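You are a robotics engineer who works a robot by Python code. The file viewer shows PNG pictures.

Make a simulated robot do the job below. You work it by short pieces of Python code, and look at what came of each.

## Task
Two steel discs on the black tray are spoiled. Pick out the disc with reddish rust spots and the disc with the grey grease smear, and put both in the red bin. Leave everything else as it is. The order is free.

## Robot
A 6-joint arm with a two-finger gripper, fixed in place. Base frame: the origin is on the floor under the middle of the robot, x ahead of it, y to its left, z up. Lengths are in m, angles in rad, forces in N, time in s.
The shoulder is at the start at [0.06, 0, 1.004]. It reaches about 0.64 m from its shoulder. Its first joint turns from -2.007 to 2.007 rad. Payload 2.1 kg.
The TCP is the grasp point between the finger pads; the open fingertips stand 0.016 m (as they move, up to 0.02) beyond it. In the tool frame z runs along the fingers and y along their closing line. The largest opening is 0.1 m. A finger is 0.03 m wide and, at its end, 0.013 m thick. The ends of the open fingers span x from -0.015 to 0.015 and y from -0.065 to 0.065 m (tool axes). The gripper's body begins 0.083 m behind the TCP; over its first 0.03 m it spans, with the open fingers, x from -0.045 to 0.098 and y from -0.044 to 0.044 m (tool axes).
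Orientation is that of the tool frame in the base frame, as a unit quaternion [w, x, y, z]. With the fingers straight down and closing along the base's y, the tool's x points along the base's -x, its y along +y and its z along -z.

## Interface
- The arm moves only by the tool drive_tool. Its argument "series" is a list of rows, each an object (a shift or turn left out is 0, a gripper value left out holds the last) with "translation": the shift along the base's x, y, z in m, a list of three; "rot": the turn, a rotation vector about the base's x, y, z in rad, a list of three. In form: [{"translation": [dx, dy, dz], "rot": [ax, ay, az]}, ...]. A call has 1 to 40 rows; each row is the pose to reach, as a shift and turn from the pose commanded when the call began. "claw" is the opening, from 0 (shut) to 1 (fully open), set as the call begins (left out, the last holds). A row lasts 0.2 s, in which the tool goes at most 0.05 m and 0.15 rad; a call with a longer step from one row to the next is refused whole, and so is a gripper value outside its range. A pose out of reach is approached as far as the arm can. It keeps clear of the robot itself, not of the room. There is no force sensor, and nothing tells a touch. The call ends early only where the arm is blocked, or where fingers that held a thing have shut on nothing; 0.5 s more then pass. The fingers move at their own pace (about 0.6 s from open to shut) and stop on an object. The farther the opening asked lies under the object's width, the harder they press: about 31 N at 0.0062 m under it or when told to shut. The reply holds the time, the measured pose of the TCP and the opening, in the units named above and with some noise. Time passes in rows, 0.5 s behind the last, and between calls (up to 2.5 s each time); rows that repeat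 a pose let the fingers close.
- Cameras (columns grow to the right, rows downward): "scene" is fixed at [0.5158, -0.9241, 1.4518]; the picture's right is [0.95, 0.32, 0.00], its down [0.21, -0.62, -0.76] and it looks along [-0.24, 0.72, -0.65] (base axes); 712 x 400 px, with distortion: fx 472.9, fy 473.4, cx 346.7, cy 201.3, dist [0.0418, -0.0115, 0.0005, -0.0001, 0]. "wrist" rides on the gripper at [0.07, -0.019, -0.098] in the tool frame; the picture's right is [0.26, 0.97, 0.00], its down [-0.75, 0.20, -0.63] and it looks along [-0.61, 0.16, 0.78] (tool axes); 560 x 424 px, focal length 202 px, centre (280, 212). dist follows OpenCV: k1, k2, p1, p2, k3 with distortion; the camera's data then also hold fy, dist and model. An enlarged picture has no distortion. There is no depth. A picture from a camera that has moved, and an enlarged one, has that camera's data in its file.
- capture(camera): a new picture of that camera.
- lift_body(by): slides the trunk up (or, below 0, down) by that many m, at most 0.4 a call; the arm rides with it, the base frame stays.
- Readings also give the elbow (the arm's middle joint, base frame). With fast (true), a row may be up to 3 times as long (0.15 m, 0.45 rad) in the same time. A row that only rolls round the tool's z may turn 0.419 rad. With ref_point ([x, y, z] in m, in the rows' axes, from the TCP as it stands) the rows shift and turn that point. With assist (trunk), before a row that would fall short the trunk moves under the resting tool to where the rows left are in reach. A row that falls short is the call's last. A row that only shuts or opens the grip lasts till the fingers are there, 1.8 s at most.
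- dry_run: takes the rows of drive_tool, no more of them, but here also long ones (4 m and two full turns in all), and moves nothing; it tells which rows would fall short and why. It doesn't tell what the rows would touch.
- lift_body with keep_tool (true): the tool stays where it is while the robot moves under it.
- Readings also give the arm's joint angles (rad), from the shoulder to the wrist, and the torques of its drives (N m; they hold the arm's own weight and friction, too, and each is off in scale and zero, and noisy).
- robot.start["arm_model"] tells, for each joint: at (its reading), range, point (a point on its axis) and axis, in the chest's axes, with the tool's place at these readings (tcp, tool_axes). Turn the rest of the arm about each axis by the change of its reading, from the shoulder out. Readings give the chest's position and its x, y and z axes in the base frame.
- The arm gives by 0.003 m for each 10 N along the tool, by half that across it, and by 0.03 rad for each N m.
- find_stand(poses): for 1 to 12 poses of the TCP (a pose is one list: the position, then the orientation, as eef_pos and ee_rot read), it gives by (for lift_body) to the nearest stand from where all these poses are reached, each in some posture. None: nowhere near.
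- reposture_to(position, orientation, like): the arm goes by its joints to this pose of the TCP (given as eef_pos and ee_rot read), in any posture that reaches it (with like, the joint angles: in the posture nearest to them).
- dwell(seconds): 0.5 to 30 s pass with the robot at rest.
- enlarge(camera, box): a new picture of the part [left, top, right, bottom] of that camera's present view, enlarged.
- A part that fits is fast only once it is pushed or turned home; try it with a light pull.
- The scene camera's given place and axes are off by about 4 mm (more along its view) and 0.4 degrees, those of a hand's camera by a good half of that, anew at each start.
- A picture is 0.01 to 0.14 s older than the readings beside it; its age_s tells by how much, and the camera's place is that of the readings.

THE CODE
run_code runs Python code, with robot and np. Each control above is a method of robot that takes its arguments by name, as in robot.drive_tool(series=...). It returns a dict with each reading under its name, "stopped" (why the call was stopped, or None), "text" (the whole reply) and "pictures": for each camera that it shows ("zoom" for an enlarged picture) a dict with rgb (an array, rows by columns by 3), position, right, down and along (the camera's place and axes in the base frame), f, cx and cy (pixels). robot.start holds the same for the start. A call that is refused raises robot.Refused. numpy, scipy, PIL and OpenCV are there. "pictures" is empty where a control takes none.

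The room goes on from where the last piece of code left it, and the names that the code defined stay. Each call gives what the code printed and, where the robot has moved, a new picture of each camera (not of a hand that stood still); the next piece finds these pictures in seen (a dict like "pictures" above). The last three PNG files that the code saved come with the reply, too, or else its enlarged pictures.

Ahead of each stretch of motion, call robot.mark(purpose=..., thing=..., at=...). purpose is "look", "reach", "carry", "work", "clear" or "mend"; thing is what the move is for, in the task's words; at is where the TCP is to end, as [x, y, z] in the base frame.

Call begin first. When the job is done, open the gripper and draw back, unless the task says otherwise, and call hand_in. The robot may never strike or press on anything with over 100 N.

Request:
begin()

```text
The code runs in /workdir/runs/start0.
t: 0.0
eef_pos: [0.2412, -0.2542, 1.0631]
ee_rot: [0.0, 0.0, 1.0, 0.001]
grip_width: 0.0998
joint angles: [0.951, 0.559, 0.0, 0.59, 0.0, 1.993, -0.951]
joint torques: [-0.43, -6.78, -0.33, -2.26, -0.05, -0.01, -0.02]
elbow: [0.1449, -0.1139, 1.1738]
trunk travel left (down, up): [-0.639, 0.351]
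chest position: [-0.0005, -0.0003, 1.0044]
chest axes: [[1.0, 0.0, 0.0], [0.0, 1.0, 0.0], [0.0, 0.0, 1.0]]
at 0 s; pictures: scene, wrist
```

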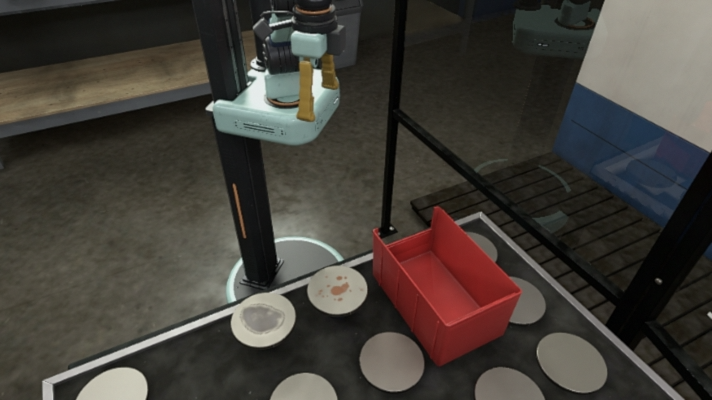

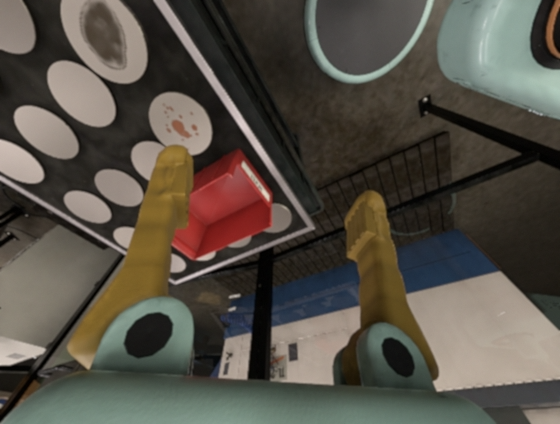

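```python
from PIL import Image
import cv2
print(robot.start.keys())
for k,v in robot.start['pictures'].items():
    print(k,{a:b for a,b in v.items() if a!='rgb'})
print(robot.start['arm_model'])
z1=robot.enlarge(camera='scene',box=[210,250,390,360])
z2=robot.enlarge(camera='scene',box=[350,190,560,380])
z3=robot.enlarge(camera='wrist',box=[40,0,300,200])
for z in (z1,z2,z3): print({a:b for a,b in z['pictures']['zoom'].items() if a!='rgb'}, z['pictures']['zoom']['rgb'].shape)
```

```text
dict_keys(['stopped', 'text', 't', 'eef_pos', 'ee_rot', 'grip_width', 'joint angles', 'joint torques', 'elbow', 'trunk travel left (down, up)', 'chest position', 'chest axes', 'pictures', 'arm_model'])
scene {'position': array([ 0.5158, -0.9241,  1.4518]), 'right': array([0.9488, 0.3159, 0.    ]), 'down': array([ 0.2069, -0.6213, -0.7558]), 'along': array([-0.2388,  0.7171, -0.6548]), 'f': 472.9, 'cx': 346.7, 'cy': 201.3, 'fy': 473.4, 'dist': array([ 0.0418, -0.0115,  0.0005, -0.0001,  0.    ]), 'model': 'radial', 'age_s': 0.108}
wrist {'position': array([ 0.1713, -0.273 ,  1.162 ]), 'right': array([-0.2593,  0.9658, -0.0014]), 'down': array([0.7504, 0.2025, 0.6292]), 'along': array([ 0.608 ,  0.1621, -0.7772]), 'f': 201.8, 'cx': 280.0, 'cy': 212.0, 'age_s': 0.031}
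{'at': [0.95173, 0.55798, 0.0, 0.58975, -0.00017, 1.99386, -0.95173], 'range': [[-1.95477, 1.95477], [-0.31416, 2.70526], [0.0, 0.0], [0.03491, 2.56563], [-2.86234, 2.86234], [-2.00713, 2.00713], [-3.00197, 3.00197]], 'point': [[0.06, 0.0, -0.1], [0.06, 0.0, 0.0], [0.0801, -0.0283, 0.0556], [0.1419, -0.1149, 0.1694], [0.1689, -0.1528, 0.2233], [0.2414, -0.2546, 0.2795], [0.2414, -0.2546, 0.2095]], 'axis': [[0.0, 0.0, -1.0], [0.8144, 0.5803, 0.0], [0.0, 0.0, 0.0], [0.8144, 0.5803, 0.0], [0.5291, -0.7427, 0.4105], [0.8145, 0.5802, -0.0001], [-0.0001, 0.0, -1.0]], 'slides': [False, False, False, False, False, False, False], 'tcp': [0.2414, -0.2546, 0.0595], 'tool_axes': [[-1.0, 0.0, 0.0001], [0.0, 1.0, 0.0], [-0.0001, 0.0, -1.0]]}
{'position': array([ 0.5158, -0.9241,  1.4518]), 'right': array([0.9488, 0.3159, 0.    ]), 'down': array([ 0.2069, -0.6213, -0.7558]), 'along': array([-0.2388,  0.7171, -0.6548]), 'f': 1721.4, 'cx': 525.1, 'cy': -176.3, 'age_s': 0.108} (398, 712, 3)
{'position': array([ 0.5158, -0.9241,  1.4518]), 'right': array([0.9488, 0.3159, 0.    ]), 'down': array([ 0.2069, -0.6213, -0.7558]), 'along': array([-0.2388,  0.7171, -0.6548]), 'f': 996.9, 'cx': 129.4, 'cy': 23.6, 'age_s': 0.108} (398, 712, 3)
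{'position': array([ 0.1713, -0.273 ,  1.162 ]), 'right': array([-0.2593,  0.9658, -0.0014]), 'down': array([0.7504, 0.2025, 0.6292]), 'along': array([ 0.608 ,  0.1621, -0.7772]), 'f': 427.9, 'cx': 513.2, 'cy': 449.4, 'age_s': 0.031} (424, 560, 3)
at 0 s; pictures: 002_zoom.png, 003_zoom.png, 004_zoom.png
```

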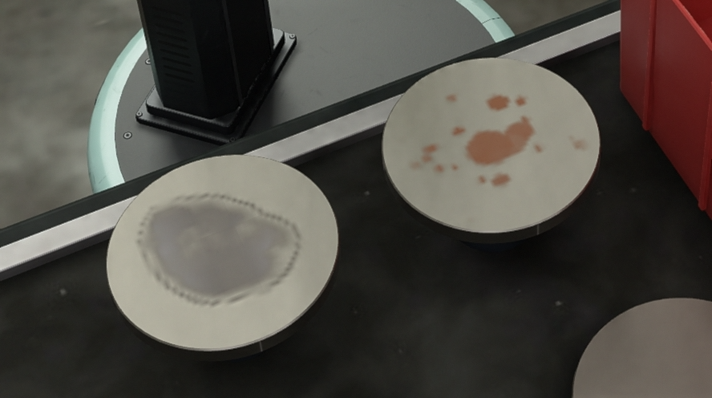

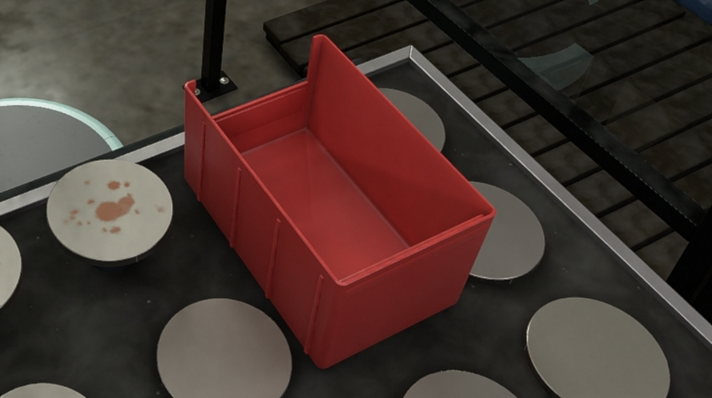

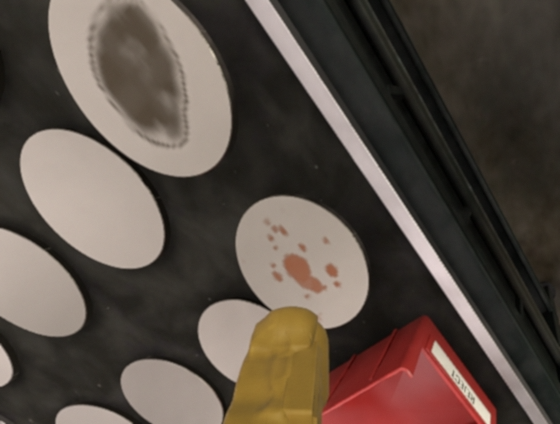

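```python
zs={}
zs['sg']=robot.enlarge(camera='scene',box=[220,283,310,360])['pictures']['zoom']
zs['sr']=robot.enlarge(camera='scene',box=[295,258,385,330])['pictures']['zoom']
zs['wg']=robot.enlarge(camera='wrist',box=[40,0,170,100])['pictures']['zoom']
```

```text
at 0 s; pictures: 005_zoom.png, 006_zoom.png, 007_zoom.png
```

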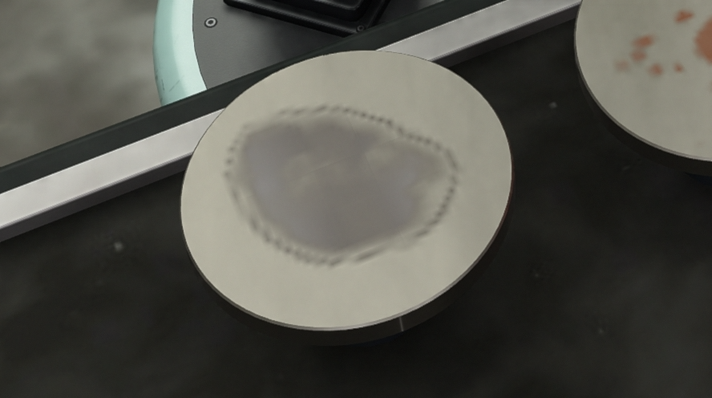

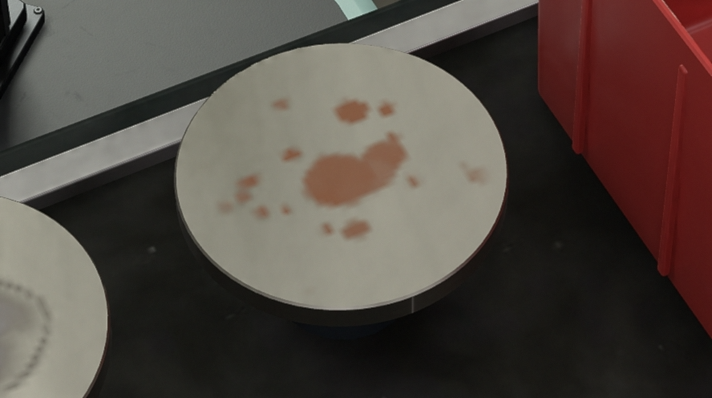

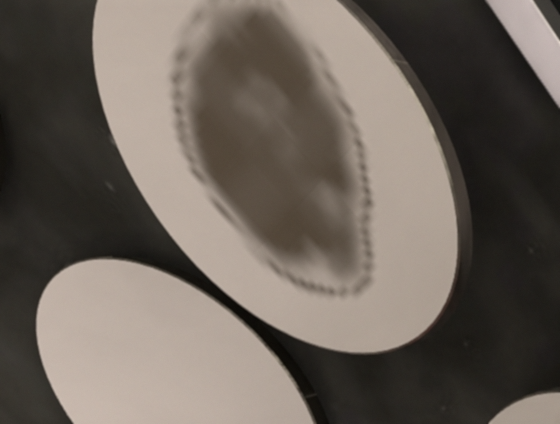

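```python
zs['wr']=robot.enlarge(camera='wrist',box=[130,80,235,165])['pictures']['zoom']
zs['wb']=robot.enlarge(camera='wrist',box=[150,135,330,290])['pictures']['zoom']
zs['sb']=robot.enlarge(camera='scene',box=[360,200,530,372])['pictures']['zoom']
```

```text
at 0 s; pictures: 008_zoom.png, 009_zoom.png, 010_zoom.png
```

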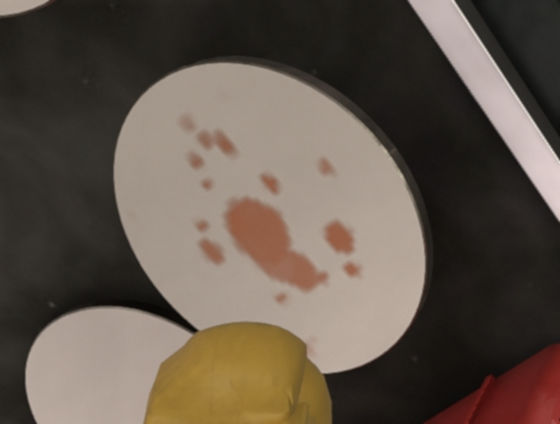

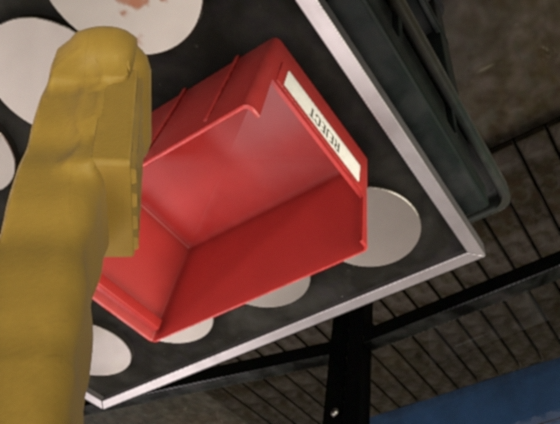

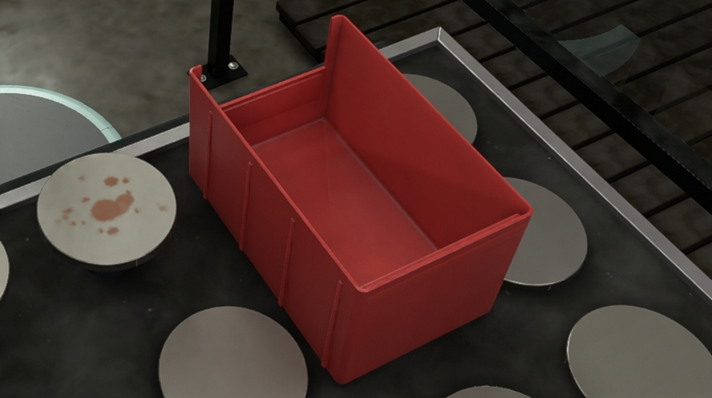

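```python
def ray(c,u,v):
    if 'dist' in c:
        K=np.array([[c['f'],0,c['cx']],[0,c['fy'],c['cy']],[0,0,1]])
        x,y=cv2.undistortPoints(np.array([[[u,v]]],float),K,np.array(c['dist']))[0,0]
    else:
        x=(u-c['cx'])/c['f'];y=(v-c['cy'])/c['f']
    d=x*c['right']+y*c['down']+c['along'];return np.array(c['position']),d/np.linalg.norm(d)
def tri(*obs):
    A=np.zeros((3,3));b=np.zeros(3);rs=[]
    for c,u,v in obs:
        o,d=ray(c,u,v);M=np.eye(3)-np.outer(d,d);A+=M;b+=M@o;rs.append((o,M))
    p=np.linalg.solve(A,b)
    return p.round(4),[round(float(np.linalg.norm(M@(p-o))),4) for o,M in rs]
def onz(c,u,v,z):
    o,d=ray(c,u,v);return o+d*(z-o[2])/d[2]
def proj(c,p):
    q=np.atleast_2d(p)-c['position'];z=q@c['along']
    return np.c_[c['cx']+c['f']*(q@c['right'])/z,c['cy']+c['f']*(q@c['down'])/z]
for a,b in [((351,111),(339,237)),((387,109),(351,269)),((291,154),(270,183)),((355,229),(211,250)),((280,104),(325,166)),((413,181),(280,298)),((262,212),(195,160))]:
    print('rust',tri((zs['sr'],*a),(zs['wr'],*b)))
print('bin top far-left(+y,-x)',tri((zs['sb'],338,16),(zs['wb'],365,249)))
print('bin top (-y,-x)',tri((zs['sb'],193,68),(zs['wb'],251,106)))
print('bin top (+y,+x)',tri((zs['sb'],532,210),(zs['wb'],156,340)))
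print('bin inner floor (+y,-x)',tri((zs['sb'],324,118),(zs['wb'],345,174)))
print('tray corner',tri((zs['sb'],440,28),(zs['wb'],484,254)))
from scipy.optimize import least_squares
def outline(c,seed,thr):
    g=cv2.GaussianBlur(c['rgb'],(0,0),1).astype(float)
    m=(g.mean(2)>thr).astype(np.uint8)
    m=cv2.morphologyEx(m,cv2.MORPH_OPEN,np.ones((5,5),np.uint8))
    n,l=cv2.connectedComponents(m)
    cs,_=cv2.findContours((l==l[seed[1],seed[0]]).astype(np.uint8),cv2.RETR_EXTERNAL,cv2.CHAIN_APPROX_NONE)
    return max(cs,key=len)[:,0,:].astype(float)
def fitc(obs,x0):
    def res(x):
        r=[]
        for c,pts in obs:
            d=((pts[:,0]-c['cx'])/c['f'])[:,None]*c['right']+((pts[:,1]-c['cy'])/c['f'])[:,None]*c['down']+c['along']
            P=c['position']+d*((x[2]-c['position'][2])/d[:,2])[:,None]
            r.append(np.hypot(P[:,0]-x[0],P[:,1]-x[1])-x[3])
        return np.concatenate(r)
    s=least_squares(res,x0,loss='cauchy',f_scale=0.0005)
    return s.x.round(4),np.median(np.abs(s.fun))
sr=np.array([(176,175),(200,108),(260,58),(335,43),(420,61),(485,112),(507,172),(480,245),(413,294),(345,309),(270,297),(205,251)],float)
wr=np.array([(114,175),(130,110),(170,75),(225,62),(300,81),(370,135),(412,200),(426,265),(405,335),(360,368),(160,299),(127,240)],float)
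print(fitc([(zs['sr'],sr),(zs['wr'],wr)],[.3,-.35,.8,.04]))
sg=np.array([(181,205),(200,140),(260,80),(360,50),(440,66),(495,115),(512,170),(480,258),(402,316),(320,329),(250,311),(200,265)],float)
wg=np.array([(93,45),(110,135),(160,225),(240,305),(300,340),(360,353),(420,335),(452,285),(458,235),(440,150),(390,65)],float)
print(fitc([(zs['sg'],sg),(zs['wg'],wg)],[.3,-.45,.8,.04]))
for k in ('sr','sg'):
    im=(np.clip(zs[k]['rgb']/80.,0,1)**0.8*255).astype(np.uint8)
    Image.fromarray(im).save(k+'_b.png')
```

```text
rust (array([ 0.3227, -0.395 ,  0.7775]), [0.0022, 0.0022])
rust (array([ 0.3336, -0.3905,  0.7775]), [0.0024, 0.0024])
rust (array([ 0.31  , -0.4185,  0.7779]), [0.0024, 0.0024])
rust (array([ 0.3397, -0.4404,  0.7781]), [0.0024, 0.0024])
rust (array([ 0.2992, -0.3996,  0.7776]), [0.0024, 0.0024])
rust (array([ 0.3514, -0.4165,  0.7781]), [0.0022, 0.0022])
rust (array([ 0.3091, -0.4434,  0.778 ]), [0.0026, 0.0026])
bin top far-left(+y,-x) (array([ 0.4649, -0.2149,  0.8409]), [0.0005, 0.0005])
bin top (-y,-x) (array([ 0.3647, -0.3144,  0.8394]), [0.0024, 0.0024])
bin top (+y,+x) (array([ 0.6292, -0.3746,  0.8399]), [0.0003, 0.0003])
bin inner floor (+y,-x) (array([ 0.4691, -0.2367,  0.7403]), [0.0005, 0.0005])
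tray corner (array([ 0.5525, -0.0621,  0.7186]), [0.0019, 0.0019])
(array([ 0.2983, -0.3931,  0.8459,  0.0449]), np.float64(0.0004258494156297969))
(array([ 0.2267, -0.5187,  0.7789,  0.0541]), np.float64(0.0007468314478478247))
at 0 s; pictures: sr_b.png, sg_b.png
```

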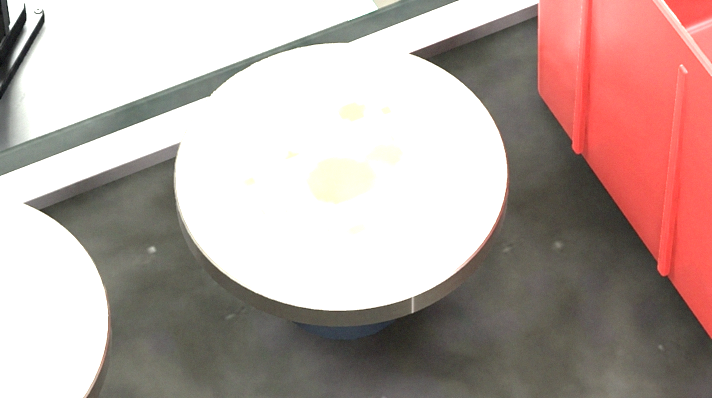

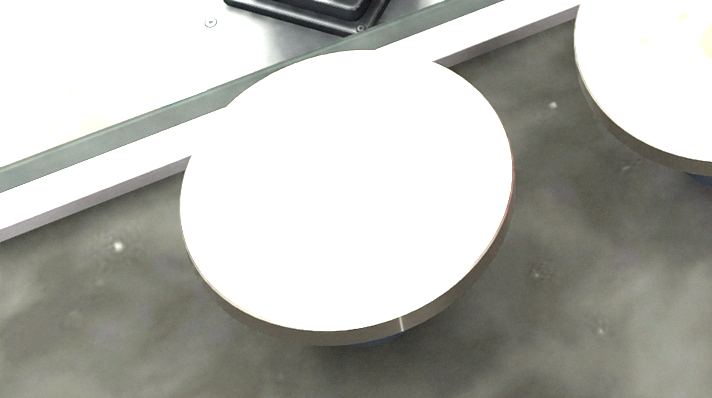

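```python
print(fitc([(zs['sr'],sr),(zs['wr'],wr)],[.326,-.42,.778,.054]))
def fit1(c,pts,z):
    P=np.array([onz(c,u,v,z) for u,v in pts])
    s=least_squares(lambda x:np.hypot(P[:,0]-x[0],P[:,1]-x[1])-x[2],[*P[:,:2].mean(0),.05])
    return s.x.round(4),np.abs(s.fun).max().round(4)
for k,p in (('sr',sr),('wr',wr),('sg',sg),('wg',wg)): print(k,fit1(zs[k],p,.778))
# specks on the mat
print('speck',tri((zs['sr'],151,249),(zs['wr'],315,74)))
print('speck',tri((zs['sr'],558,245),(zs['wr'],415,358)))
zs['w1']=robot.enlarge(camera='wrist',box=[0,0,200,150])['pictures']['zoom']
zs['w2']=robot.enlarge(camera='wrist',box=[0,110,220,290])['pictures']['zoom']
zs['s1']=robot.enlarge(camera='scene',box=[30,240,330,400])['pictures']['zoom']
for k in ('w1','w2','s1'):
    im=(np.clip(zs[k]['rgb']/200.,0,1)**0.6*255).astype(np.uint8)
    Image.fromarray(im).resize((im.shape[1]*2,im.shape[0]*2),Image.BICUBIC).save(k+'_b.png')
```

```text
(array([ 0.3262, -0.4191,  0.7773,  0.0547]), np.float64(0.00044227079367076955))
sr (array([ 0.3293, -0.418 ,  0.0536]), np.float64(0.0012))
wr (array([ 0.3258, -0.419 ,  0.0547]), np.float64(0.001))
sg (array([ 0.232 , -0.5163,  0.0536]), np.float64(0.0009))
wg (array([ 0.2265, -0.5194,  0.0544]), np.float64(0.0007))
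speck (array([ 0.2733, -0.426 ,  0.7259]), [0.0095, 0.0095])
speck (array([ 0.3924, -0.3807,  0.7167]), [0.0021, 0.0021])
at 0 s; pictures: w1_b.png, w2_b.png, s1_b.png
```

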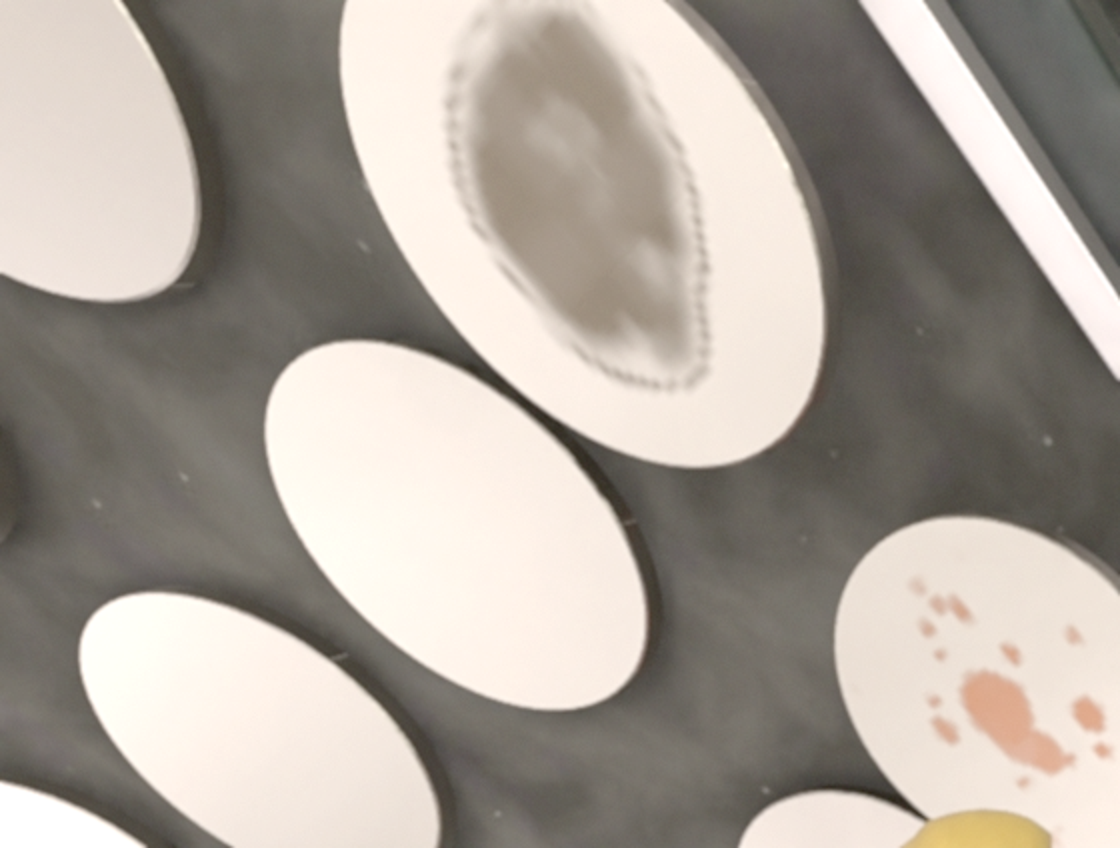

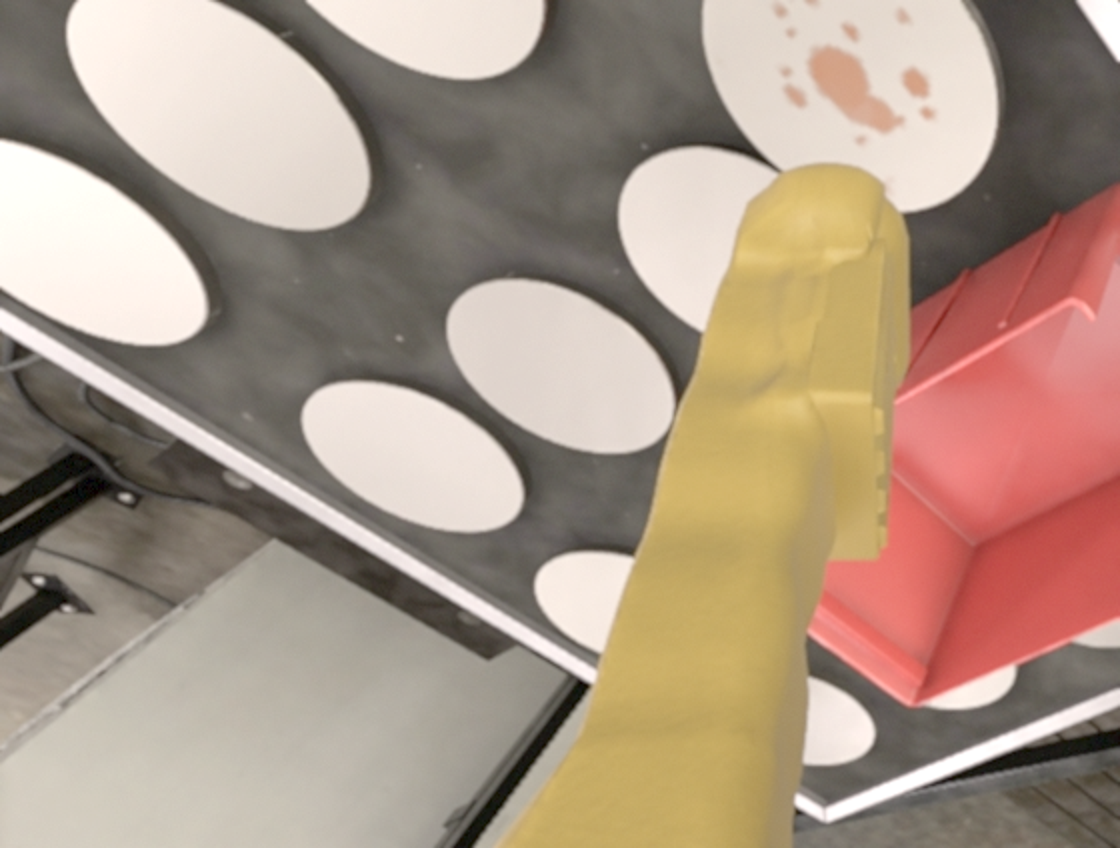

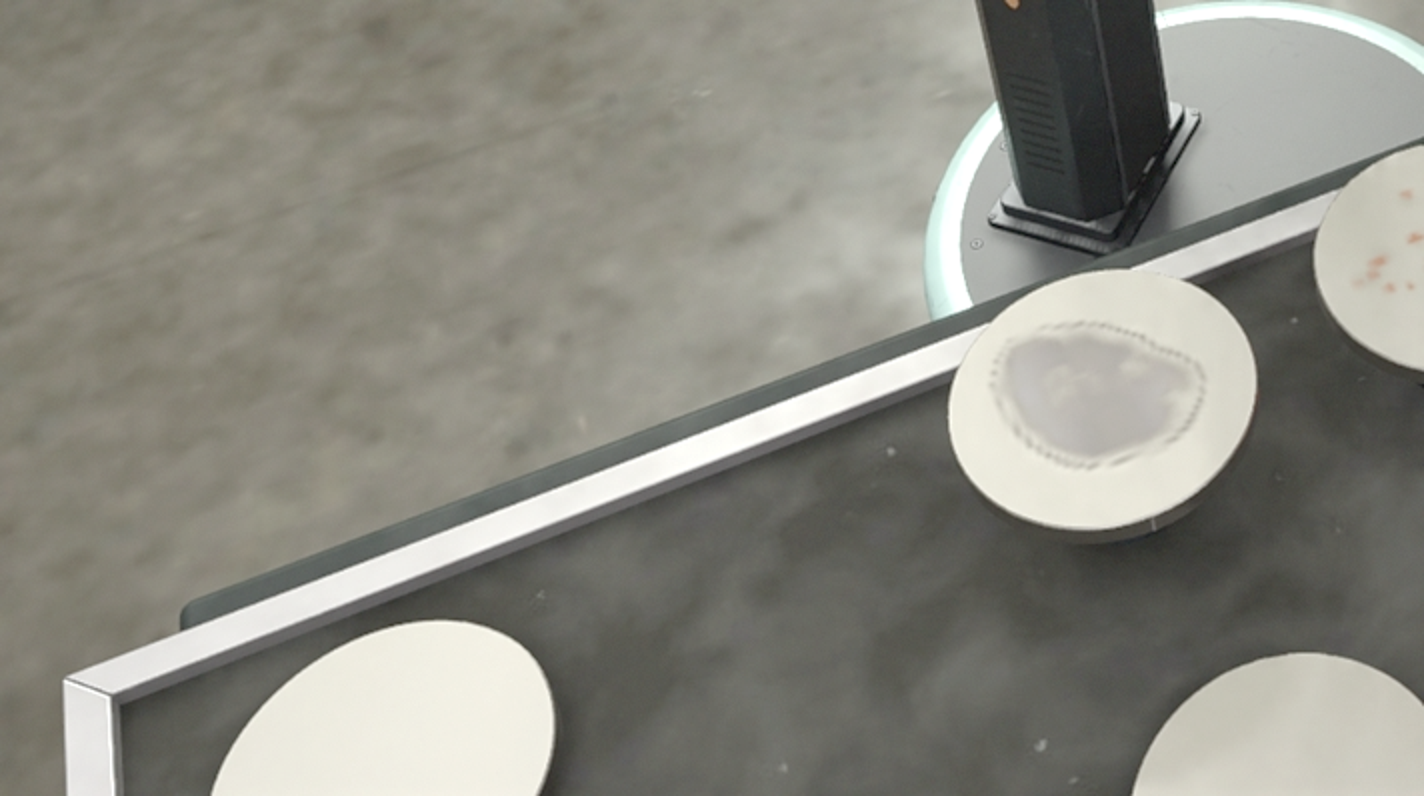

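```python
print('speck',tri((zs['sr'],151,249),(zs['w1'],1048/2,440/2)))
print('speck',tri((zs['s1'],1041/2,745/2),(zs['w1'],364/2,245/2)))
# clean disc near
zm=.718
print('rim outer', [onz(zs['s1'],u/2,v/2,.724).round(3) for u,v in [(65,681),(600,472),(985,324),(1340,189)]])
print('rim inner', [onz(zs['s1'],u/2,v/2,.724).round(3) for u,v in [(112,696),(600,502),(960,357)]])
print('rim w outer',[onz(zs['w1'],u/2,v/2,.724).round(3) for u,v in [(920,0),(1118,292)]])
print('rim w inner',[onz(zs['w1'],u/2,v/2,.724).round(3) for u,v in [(862,0),(1118,377)]])
# thickness : seam
def vert(c,top,bot,ztop):
    p=onz(c,*top,ztop)
    s=least_squares(lambda z:(proj(c,np.r_[p[:2],z])[0]-bot),[ztop-.01]);return p.round(4),s.x,s.fun
print(vert(zs['sr'],(413,294),(412,313),.778))
print(vert(zs['sg'],(400,315),(403,333),.778))
# pedestal
for u,v in [(295,323),(320,335),(345,338),(370,334),(393,321)]:
    p=onz(zs['sr'],u,v,zm);print(p.round(4),np.hypot(p[0]-.3293,p[1]+.418))
for u,v in [(350,346),(375,343),(400,335)]:
    p=onz(zs['sg'],u,v,zm);print(p.round(4),np.hypot(p[0]-.232,p[1]+.5163))
print('bin top',[onz(zs['sb'],u,v,.84).round(4) for u,v in [(190,68),(340,15),(534,210),(360,293)]])
print('bin bottom',[onz(zs['sb'],u,v,zm).round(4) for u,v in [(190,178),(338,385),(490,312)]])
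print('bin floor',[onz(zs['sb'],u,v,.722).round(4) for u,v in [(324,118),(437,247),(254,147)]], onz(zs['wb'],189,248,.722))
print('front lip',tri((zs['sb'],325,67),(zs['wb'],362,195)))
zs['sb1']=robot.enlarge(camera='scene',box=[365,200,485,290])['pictures']['zoom']
zs['wb1']=robot.enlarge(camera='wrist',box=[170,140,300,265])['pictures']['zoom']
zs['sh']=robot.enlarge(camera='scene',box=[200,0,400,160])['pictures']['zoom']
```

```text
speck (array([ 0.26  , -0.4268,  0.7176]), [0.0028, 0.0028])
speck (array([ 0.2554, -0.6185,  0.7297]), [0.0022, 0.0022])
rim outer [array([-0.075, -0.701,  0.724]), array([ 0.049, -0.574,  0.724]), array([ 0.151, -0.47 ,  0.724]), array([ 0.258, -0.363,  0.724])]
rim inner [array([-0.055, -0.701,  0.724]), array([ 0.057, -0.585,  0.724]), array([ 0.15 , -0.486,  0.724])]
rim w outer [array([ 0.162, -0.457,  0.724]), array([ 0.211, -0.405,  0.724])]
rim w inner [array([ 0.166, -0.472,  0.724]), array([ 0.233, -0.404,  0.724])]
(array([ 0.3667, -0.4567,  0.778 ]), array([0.76815004]), array([0.75717739, 0.00622302]))
(array([ 0.2689, -0.5555,  0.778 ]), array([0.76788825]), array([ 0.18256871, -0.03292348]))
[ 0.3197 -0.4386  0.718 ] 0.02269505431719561
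[ 0.3292 -0.4404  0.718 ] 0.022396941909636706
[ 0.3374 -0.4389  0.718 ] 0.022421026896212833
[ 0.3448 -0.4348  0.718 ] 0.02284234402252355
[ 0.3504 -0.4275  0.718 ] 0.02314723746034588
[ 0.2361 -0.5387  0.718 ] 0.022810562389419833
[ 0.2436 -0.5351  0.718 ] 0.02204106004563543
[ 0.2502 -0.5297  0.718 ] 0.022593709543314768
bin top [array([ 0.3641, -0.3135,  0.84  ]), array([ 0.4659, -0.2127,  0.84  ]), array([ 0.6307, -0.374 ,  0.84  ]), array([ 0.5268, -0.48  ,  0.84  ])]
bin bottom [array([ 0.3712, -0.3219,  0.718 ]), array([ 0.5268, -0.4747,  0.718 ]), array([ 0.6267, -0.377 ,  0.718 ])]
bin floor [array([ 0.4675, -0.2197,  0.722 ]), array([ 0.5807, -0.3314,  0.722 ]), array([ 0.4157, -0.2736,  0.722 ])] [ 0.6226192  -0.37774268  0.722     ]
front lip (array([ 0.4598, -0.2199,  0.7823]), [0.002, 0.002])
at 0 s; pictures: 014_zoom.png, 015_zoom.png, 016_zoom.png
```

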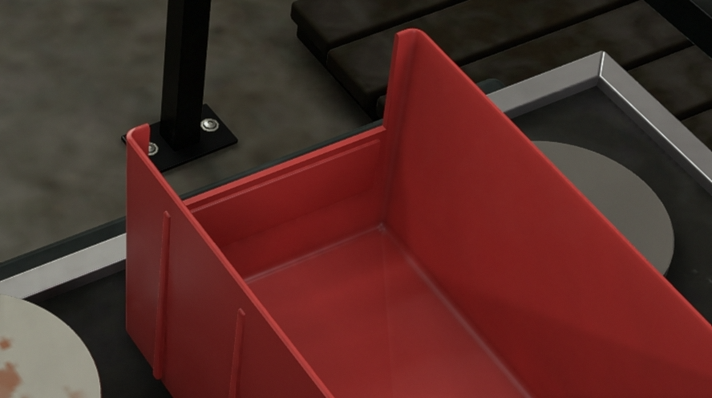

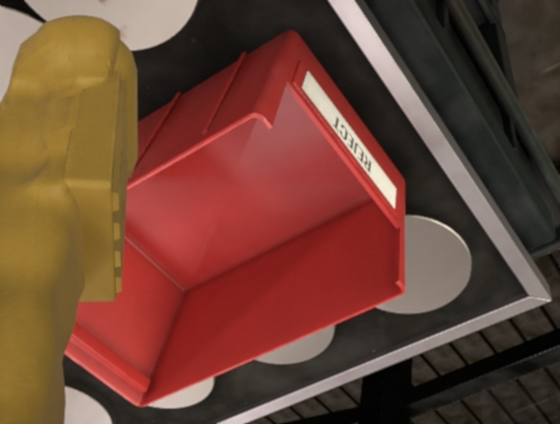

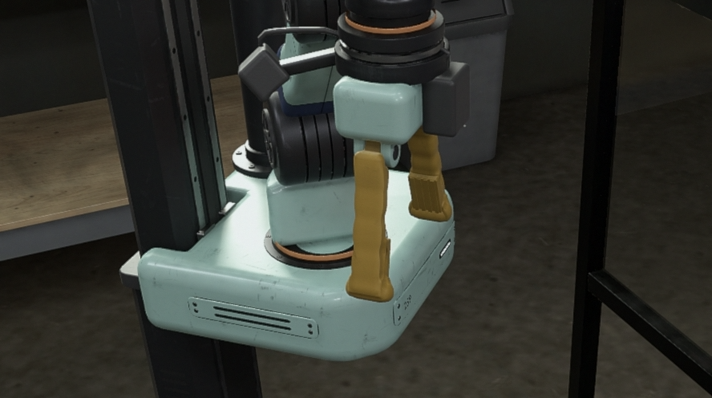

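```python
from scipy.spatial.transform import Rotation as Rot
SH=np.array([.06,0,0]);Z=np.array([0,0,1.])
A=np.array([1,-1,0])/2**.5;B=np.array([1,1,0])/2**.5
def pose(r,phi,z,pitch,roll=0):
    e=np.array([np.cos(phi),np.sin(phi),0]);tz=e*np.cos(pitch)-Z*np.sin(pitch)
    tx=-np.cross(Z,e);ty=np.cross(tz,tx)
    return SH+e*r+Z*z, Rot.from_matrix(np.c_[tx,ty,tz])*Rot.from_rotvec([0,0,roll])
def quat(R): q=R.as_quat();return [q[3],*q[:3]]
def unq(q): return Rot.from_quat([*q[1:],q[0]])
def polar(p): return np.hypot(p[0]-.06,p[1]),np.arctan2(p[1],p[0]-.06)
cmd=(np.array(robot.start['eef_pos']),unq([0,0,1,0]))
def rows(ps,base=None):
    base=base or cmd
    return [{'translation':(p-base[0]).tolist(),'rot':(R*base[1].inv()).as_rotvec().tolist()} for p,R in ps]
def steps(ps):
    q=[cmd]+ps
    return max(np.linalg.norm(a[0]-b[0]) for a,b in zip(q,q[1:])),max((a[1]*b[1].inv()).magnitude() for a,b in zip(q,q[1:]))
r0,ph0=polar(cmd[0])
roll0=(pose(r0,ph0,0,np.pi/2)[1].inv()*cmd[1]).as_rotvec();print(roll0)
rust=np.array([.3268,-.4187]);grease=np.array([.228,-.5185])
rr,pr=polar(rust);rg,pg=polar(grease);print(rr,pr,rg,pg,r0,ph0)
def bez(P,n,ease=True):
    P=np.array(P,float);out=[]
    for i in range(1,n+1):
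        s=i/n
        if ease: s=0.45*s+0.55*(3*s*s-2*s**3)
        Q=P.copy()
        while len(Q)>1: Q=Q[:-1]*(1-s)+Q[1:]*s
        out.append(Q[0])
    return out
S0=[r0,ph0,cmd[0][2],np.pi/2,roll0[2]]
S1=[rr-.092,pr,.775,0,0]
path=bez([S0,[.42,pr,.93,.75,.2],S1],16)
ps=[pose(*s) for s in path];print(steps(ps))
for s in path: print(s.round(3), round(s[0]-.22*np.cos(s[3]),3), round(s[2]+.22*np.sin(s[3]),3))
more=[pose(rr-.048,pr,.773,0),pose(rr-.048,pr,.87,0)]
print(robot.dry_run(series=rows(ps+more))['text'])
pb=A*.585+B*.102;rb,phb=polar(pb)
P=[pose(*S1),more[0],pose(rb,phb,.795,np.radians(47)),pose(rg-.048,pg,.773,0)]
print(robot.find_stand(poses=[[*p,*quat(R)] for p,R in P])['text'])
```

```text
[-5.92627852e-17  1.89600212e-17  6.19281288e-01]
0.49647953633558756 -1.0034646345632614 0.54503784272287 -1.257458686763751 0.3121715553986301 -0.9515150389157394
(np.float64(0.024205720985190683), 0.1338473778313118)
[ 0.319 -0.955  1.054  1.515  0.591] 0.307 1.274
[ 0.329 -0.959  1.042  1.44   0.554] 0.3 1.26
[ 0.339 -0.965  1.027  1.35   0.51 ] 0.291 1.241
[ 0.35  -0.97   1.009  1.248  0.462] 0.28 1.218
[ 0.361 -0.976  0.99   1.136  0.41 ] 0.268 1.19
[ 0.372 -0.981  0.969  1.016  0.358] 0.256 1.156
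[ 0.381 -0.986  0.947  0.893  0.305] 0.243 1.119
[ 0.389 -0.99   0.925  0.768  0.255] 0.231 1.077
[ 0.396 -0.994  0.902  0.643  0.207] 0.22 1.033
[ 0.401 -0.997  0.879  0.522  0.163] 0.21 0.988
[ 0.404 -1.     0.857  0.407  0.123] 0.202 0.944
[ 0.406 -1.001  0.836  0.3    0.088] 0.196 0.901
[ 0.406 -1.003  0.816  0.204  0.058] 0.191 0.861
[ 0.406 -1.003  0.8    0.12   0.033] 0.188 0.826
[ 0.405 -1.003  0.786  0.052  0.014] 0.186 0.797
[ 0.404 -1.003  0.775  0.     0.   ] 0.184 0.775
every row is in reach
by: -0.1
at 0 s; pictures: scene, wrist
```

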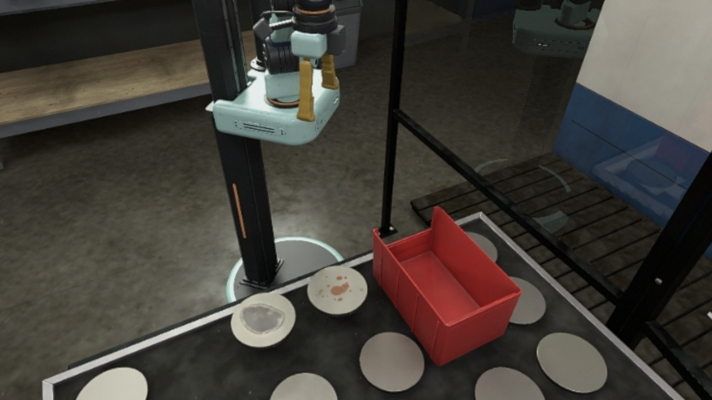

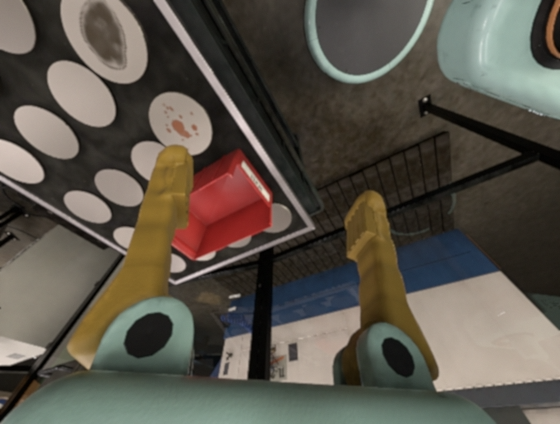

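```python
am=robot.start['arm_model']
def fk(q,cz=1.0044):
    p=np.array(am['tcp']);R=Rot.from_matrix(np.array(am['tool_axes']).T)
    for i in range(6,-1,-1):
        if i==2: continue
        ax=np.array(am['axis'][i]);r=Rot.from_rotvec(ax/np.linalg.norm(ax)*(q[i]-am['at'][i]));o=np.array(am['point'][i])
        p=o+r.apply(p-o);R=r*R
    return p+Z*cz,R
def ikp(s,cz=1.0044):
    T=pose(*s)
    def full(x): return [-s[1],x[0],0,x[1],0,x[2],-np.pi/2+(s[4] if len(s)>4 else 0)]
    def res(x):
        p,R=fk(full(x),cz);return np.r_[p-T[0],.2*(R*T[1].inv()).as_rotvec()]
    o=least_squares(res,[1.2,1.5,0],bounds=([-.3,.29,-2.1],[2.7,2.6,2.1]));return np.round(full(o.x),3),round(float(np.linalg.norm(o.fun)),4)
d=np.radians
for cz in (1.0044,.95,.9044):
    print(cz)
    for s in (S1,[rr-.048,pr,.773,0],[rr-.048,pr,.88,0],[rb-.03,phb,.88,d(20)],[rb,phb,.795,d(47)],[rg-.092,pg,.773,0],[rg-.048,pg,.773,0]): print(np.round(s,3),ikp(s,cz))
seq=ps[1::2]+more+[pose(rb-.04,phb,.88,d(10)),pose(rb,phb,.795,d(47)),pose(rb-.06,phb,.9,d(30)),pose(.45,-1.1,.87,d(10)),pose(rg-.092,pg,.773,0),pose(rg-.048,pg,.773,0)]
print(robot.dry_run(series=rows(seq))['text'])
W=robot.start['pictures']['wrist']
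print([ (onz(W,u,v,z).round(3), round(polar(onz(W,u,v,z))[0],3)) for u,v,z in [(438,40,.85),(442,70,.85),(470,90,.85)]])
```

```text
1.0044
[ 0.404 -1.003  0.775  0.     0.   ] (array([ 1.003,  1.564,  0.   ,  1.894,  0.   , -1.887, -1.571]), 0.0)
[ 0.448 -1.003  0.773  0.   ] (array([ 1.003,  1.561,  0.   ,  1.68 ,  0.   , -1.67 , -1.571]), 0.0)
[ 0.448 -1.003  0.88   0.   ] (array([ 1.003,  1.072,  0.   ,  2.108,  0.   , -1.609, -1.571]), 0.0)
[ 0.516 -0.676  0.88   0.349] (array([ 0.676,  0.886,  0.   ,  1.768,  0.   , -0.734, -1.571]), 0.0)
[ 0.546 -0.676  0.795  0.82 ] (array([ 0.676,  1.222,  0.   ,  0.982,  0.   ,  0.187, -1.571]), 0.0)
[ 0.453 -1.257  0.773  0.   ] (array([ 1.257,  1.562,  0.   ,  1.657,  0.   , -1.648, -1.571]), 0.0)
[ 0.497 -1.257  0.773  0.   ] (array([ 1.257,  1.601,  0.   ,  1.392,  0.   , -1.422, -1.571]), 0.0)
0.95
[ 0.404 -1.003  0.775  0.     0.   ] (array([ 1.003,  1.317,  0.   ,  2.142,  0.   , -1.888, -1.571]), 0.0)
[ 0.448 -1.003  0.773  0.   ] (array([ 1.003,  1.313,  0.   ,  1.929,  0.   , -1.671, -1.571]), 0.0)
[ 0.448 -1.003  0.88   0.   ] (array([ 1.003,  0.816,  0.   ,  2.231,  0.   , -1.476, -1.571]), 0.0)
[ 0.516 -0.676  0.88   0.349] (array([ 0.676,  0.699,  0.   ,  1.795,  0.   , -0.574, -1.571]), 0.0)
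[ 0.546 -0.676  0.795  0.82 ] (array([ 0.676,  1.066,  0.   ,  1.021,  0.   ,  0.304, -1.571]), 0.0)
[ 0.453 -1.257  0.773  0.   ] (array([ 1.257,  1.315,  0.   ,  1.905,  0.   , -1.649, -1.571]), 0.0)
[ 0.497 -1.257  0.773  0.   ] (array([ 1.257,  1.35 ,  0.   ,  1.654,  0.   , -1.433, -1.571]), 0.0)
0.9044
[ 0.404 -1.003  0.775  0.     0.   ] (array([ 1.003,  1.097,  0.   ,  2.308,  0.   , -1.834, -1.571]), 0.0)
[ 0.448 -1.003  0.773  0.   ] (array([ 1.003,  1.104,  0.   ,  2.087,  0.   , -1.621, -1.571]), 0.0)
[ 0.448 -1.003  0.88   0.   ] (array([ 1.003,  0.602,  0.   ,  2.284,  0.   , -1.315, -1.571]), 0.0)
[ 0.516 -0.676  0.88   0.349] (array([ 0.676,  0.566,  0.   ,  1.766,  0.   , -0.412, -1.571]), 0.0)
[ 0.546 -0.676  0.795  0.82 ] (array([ 0.676,  0.973,  0.   ,  0.977,  0.   ,  0.442, -1.571]), 0.0)
[ 0.453 -1.257  0.773  0.   ] (array([ 1.257,  1.107,  0.   ,  2.063,  0.   , -1.599, -1.571]), 0.0)
[ 0.497 -1.257  0.773  0.   ] (array([ 1.257,  1.151,  0.   ,  1.812,  0.   , -1.392, -1.571]), 0.0)
every row is in reach
[(array([ 0.116, -0.096,  0.85 ]), np.float64(0.111)), (array([ 0.139, -0.07 ,  0.85 ]), np.float64(0.105)), (array([ 0.147, -0.018,  0.85 ]), np.float64(0.089))]
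at 0 s; pictures: scene, wrist
```

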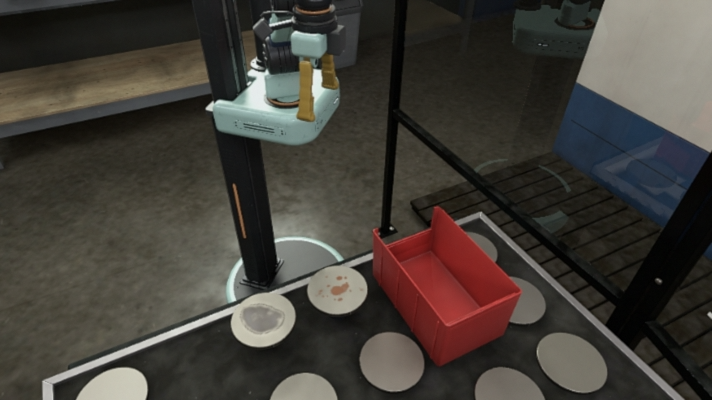

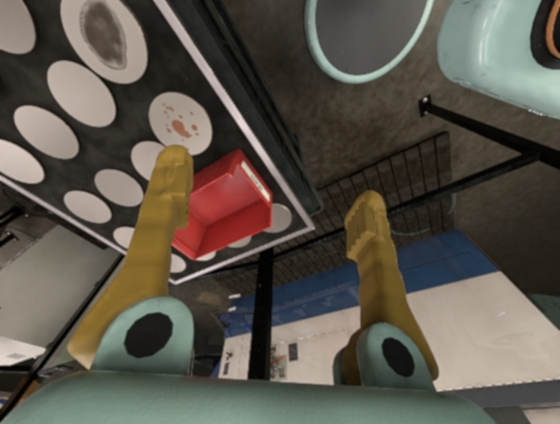

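```python
t=tri((zs['sb1'],497,80),(zs['wb'],505,208));print('table corner',t)
assert t[0][2]<.72
def go(ps,claw=None):
    global cmd
    kw={} if claw is None else {'claw':claw}
    r=robot.drive_tool(series=rows(ps),**kw)
    print(r['text'])
    if r['stopped'] is None: cmd=ps[-1]
    else: cmd=(np.array(r['eef_pos']),unq(r['ee_rot']));print('STOPPED',r['stopped'])
    print('err',(np.array(r['eef_pos'])-ps[-1][0]).round(4),(unq(r['ee_rot'])*ps[-1][1].inv()).as_rotvec().round(4))
    return r
robot.mark(purpose='reach',thing='disc with reddish rust spots',at=pose(rr-.048,pr,.773,0)[0].tolist())
r=go(ps,claw=.4)
```

```text
table corner (array([ 0.5051, -0.0533,  0.6835]), [0.0036, 0.0036])
t: 3.7
eef_pos: [0.2782, -0.3405, 0.7747]
ee_rot: [-0.198, 0.196, -0.678, 0.68]
grip_width: 0.0395
joint angles: [0.998, 1.564, 0.0, 1.89, 0.007, -1.887, -1.569]
joint torques: [-0.05, -6.71, -0.32, -1.09, -0.07, -1.13, -0.06]
elbow: [0.18, -0.1848, 0.9784]
joints allow a turn about the tool's z of: [4.538, -1.396]
trunk travel left (down, up): [-0.639, 0.351]
chest position: [-0.0004, -0.0002, 1.0044]
chest axes: [[1.0, 0.0, -0.0001], [0.0, 1.0, -0.0001], [0.0001, 0.0001, 1.0]]
err [ 0.0008  0.0006 -0.0003] [-0.0019 -0.0035 -0.0026]
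at 4 s; pictures: scene, wrist
```

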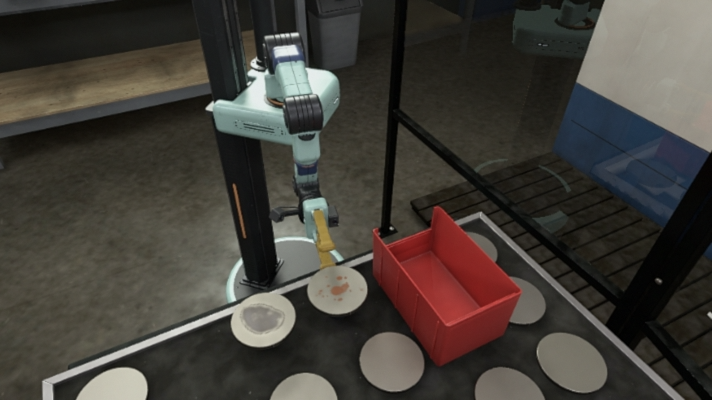

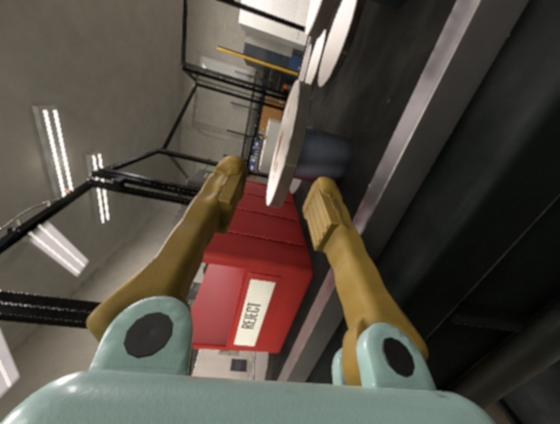

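```python
def circ(c,r,z,n=90):
    t=np.linspace(0,2*np.pi,n);return np.c_[c[0]+r*np.cos(t),c[1]+r*np.sin(t),np.full(n,z)]
def overlay(c,curves,name,k=2):
    im=cv2.resize((np.clip(c['rgb']/230.,0,1)**0.7*255).astype(np.uint8),None,fx=k,fy=k,interpolation=cv2.INTER_CUBIC)
    for P,col in curves:
        for u,v in proj(c,P): cv2.circle(im,(int(round(u*k)),int(round(v*k))),1,col,-1)
    Image.fromarray(im).save(name)
zs['p1']=robot.enlarge(camera='wrist',box=[200,70,400,240])['pictures']['zoom']
zs['p2']=robot.enlarge(camera='scene',box=[255,170,385,320])['pictures']['zoom']
zs['p3']=robot.enlarge(camera='wrist',box=[160,200,340,370])['pictures']['zoom']
M=[(circ(rust,.054,.778),(0,255,0)),(circ(rust,.054,.768),(255,255,0)),(circ(rust,.0225,.718,40),(0,255,255)),(circ(rust,.0225,.755,40),(0,255,255))]
overlay(zs['p1'],M,'o1.png');overlay(zs['p2'],M,'o2.png');overlay(zs['p3'],[],'o3.png')
```

```text
at 4 s; pictures: o1.png, o2.png, o3.png
```

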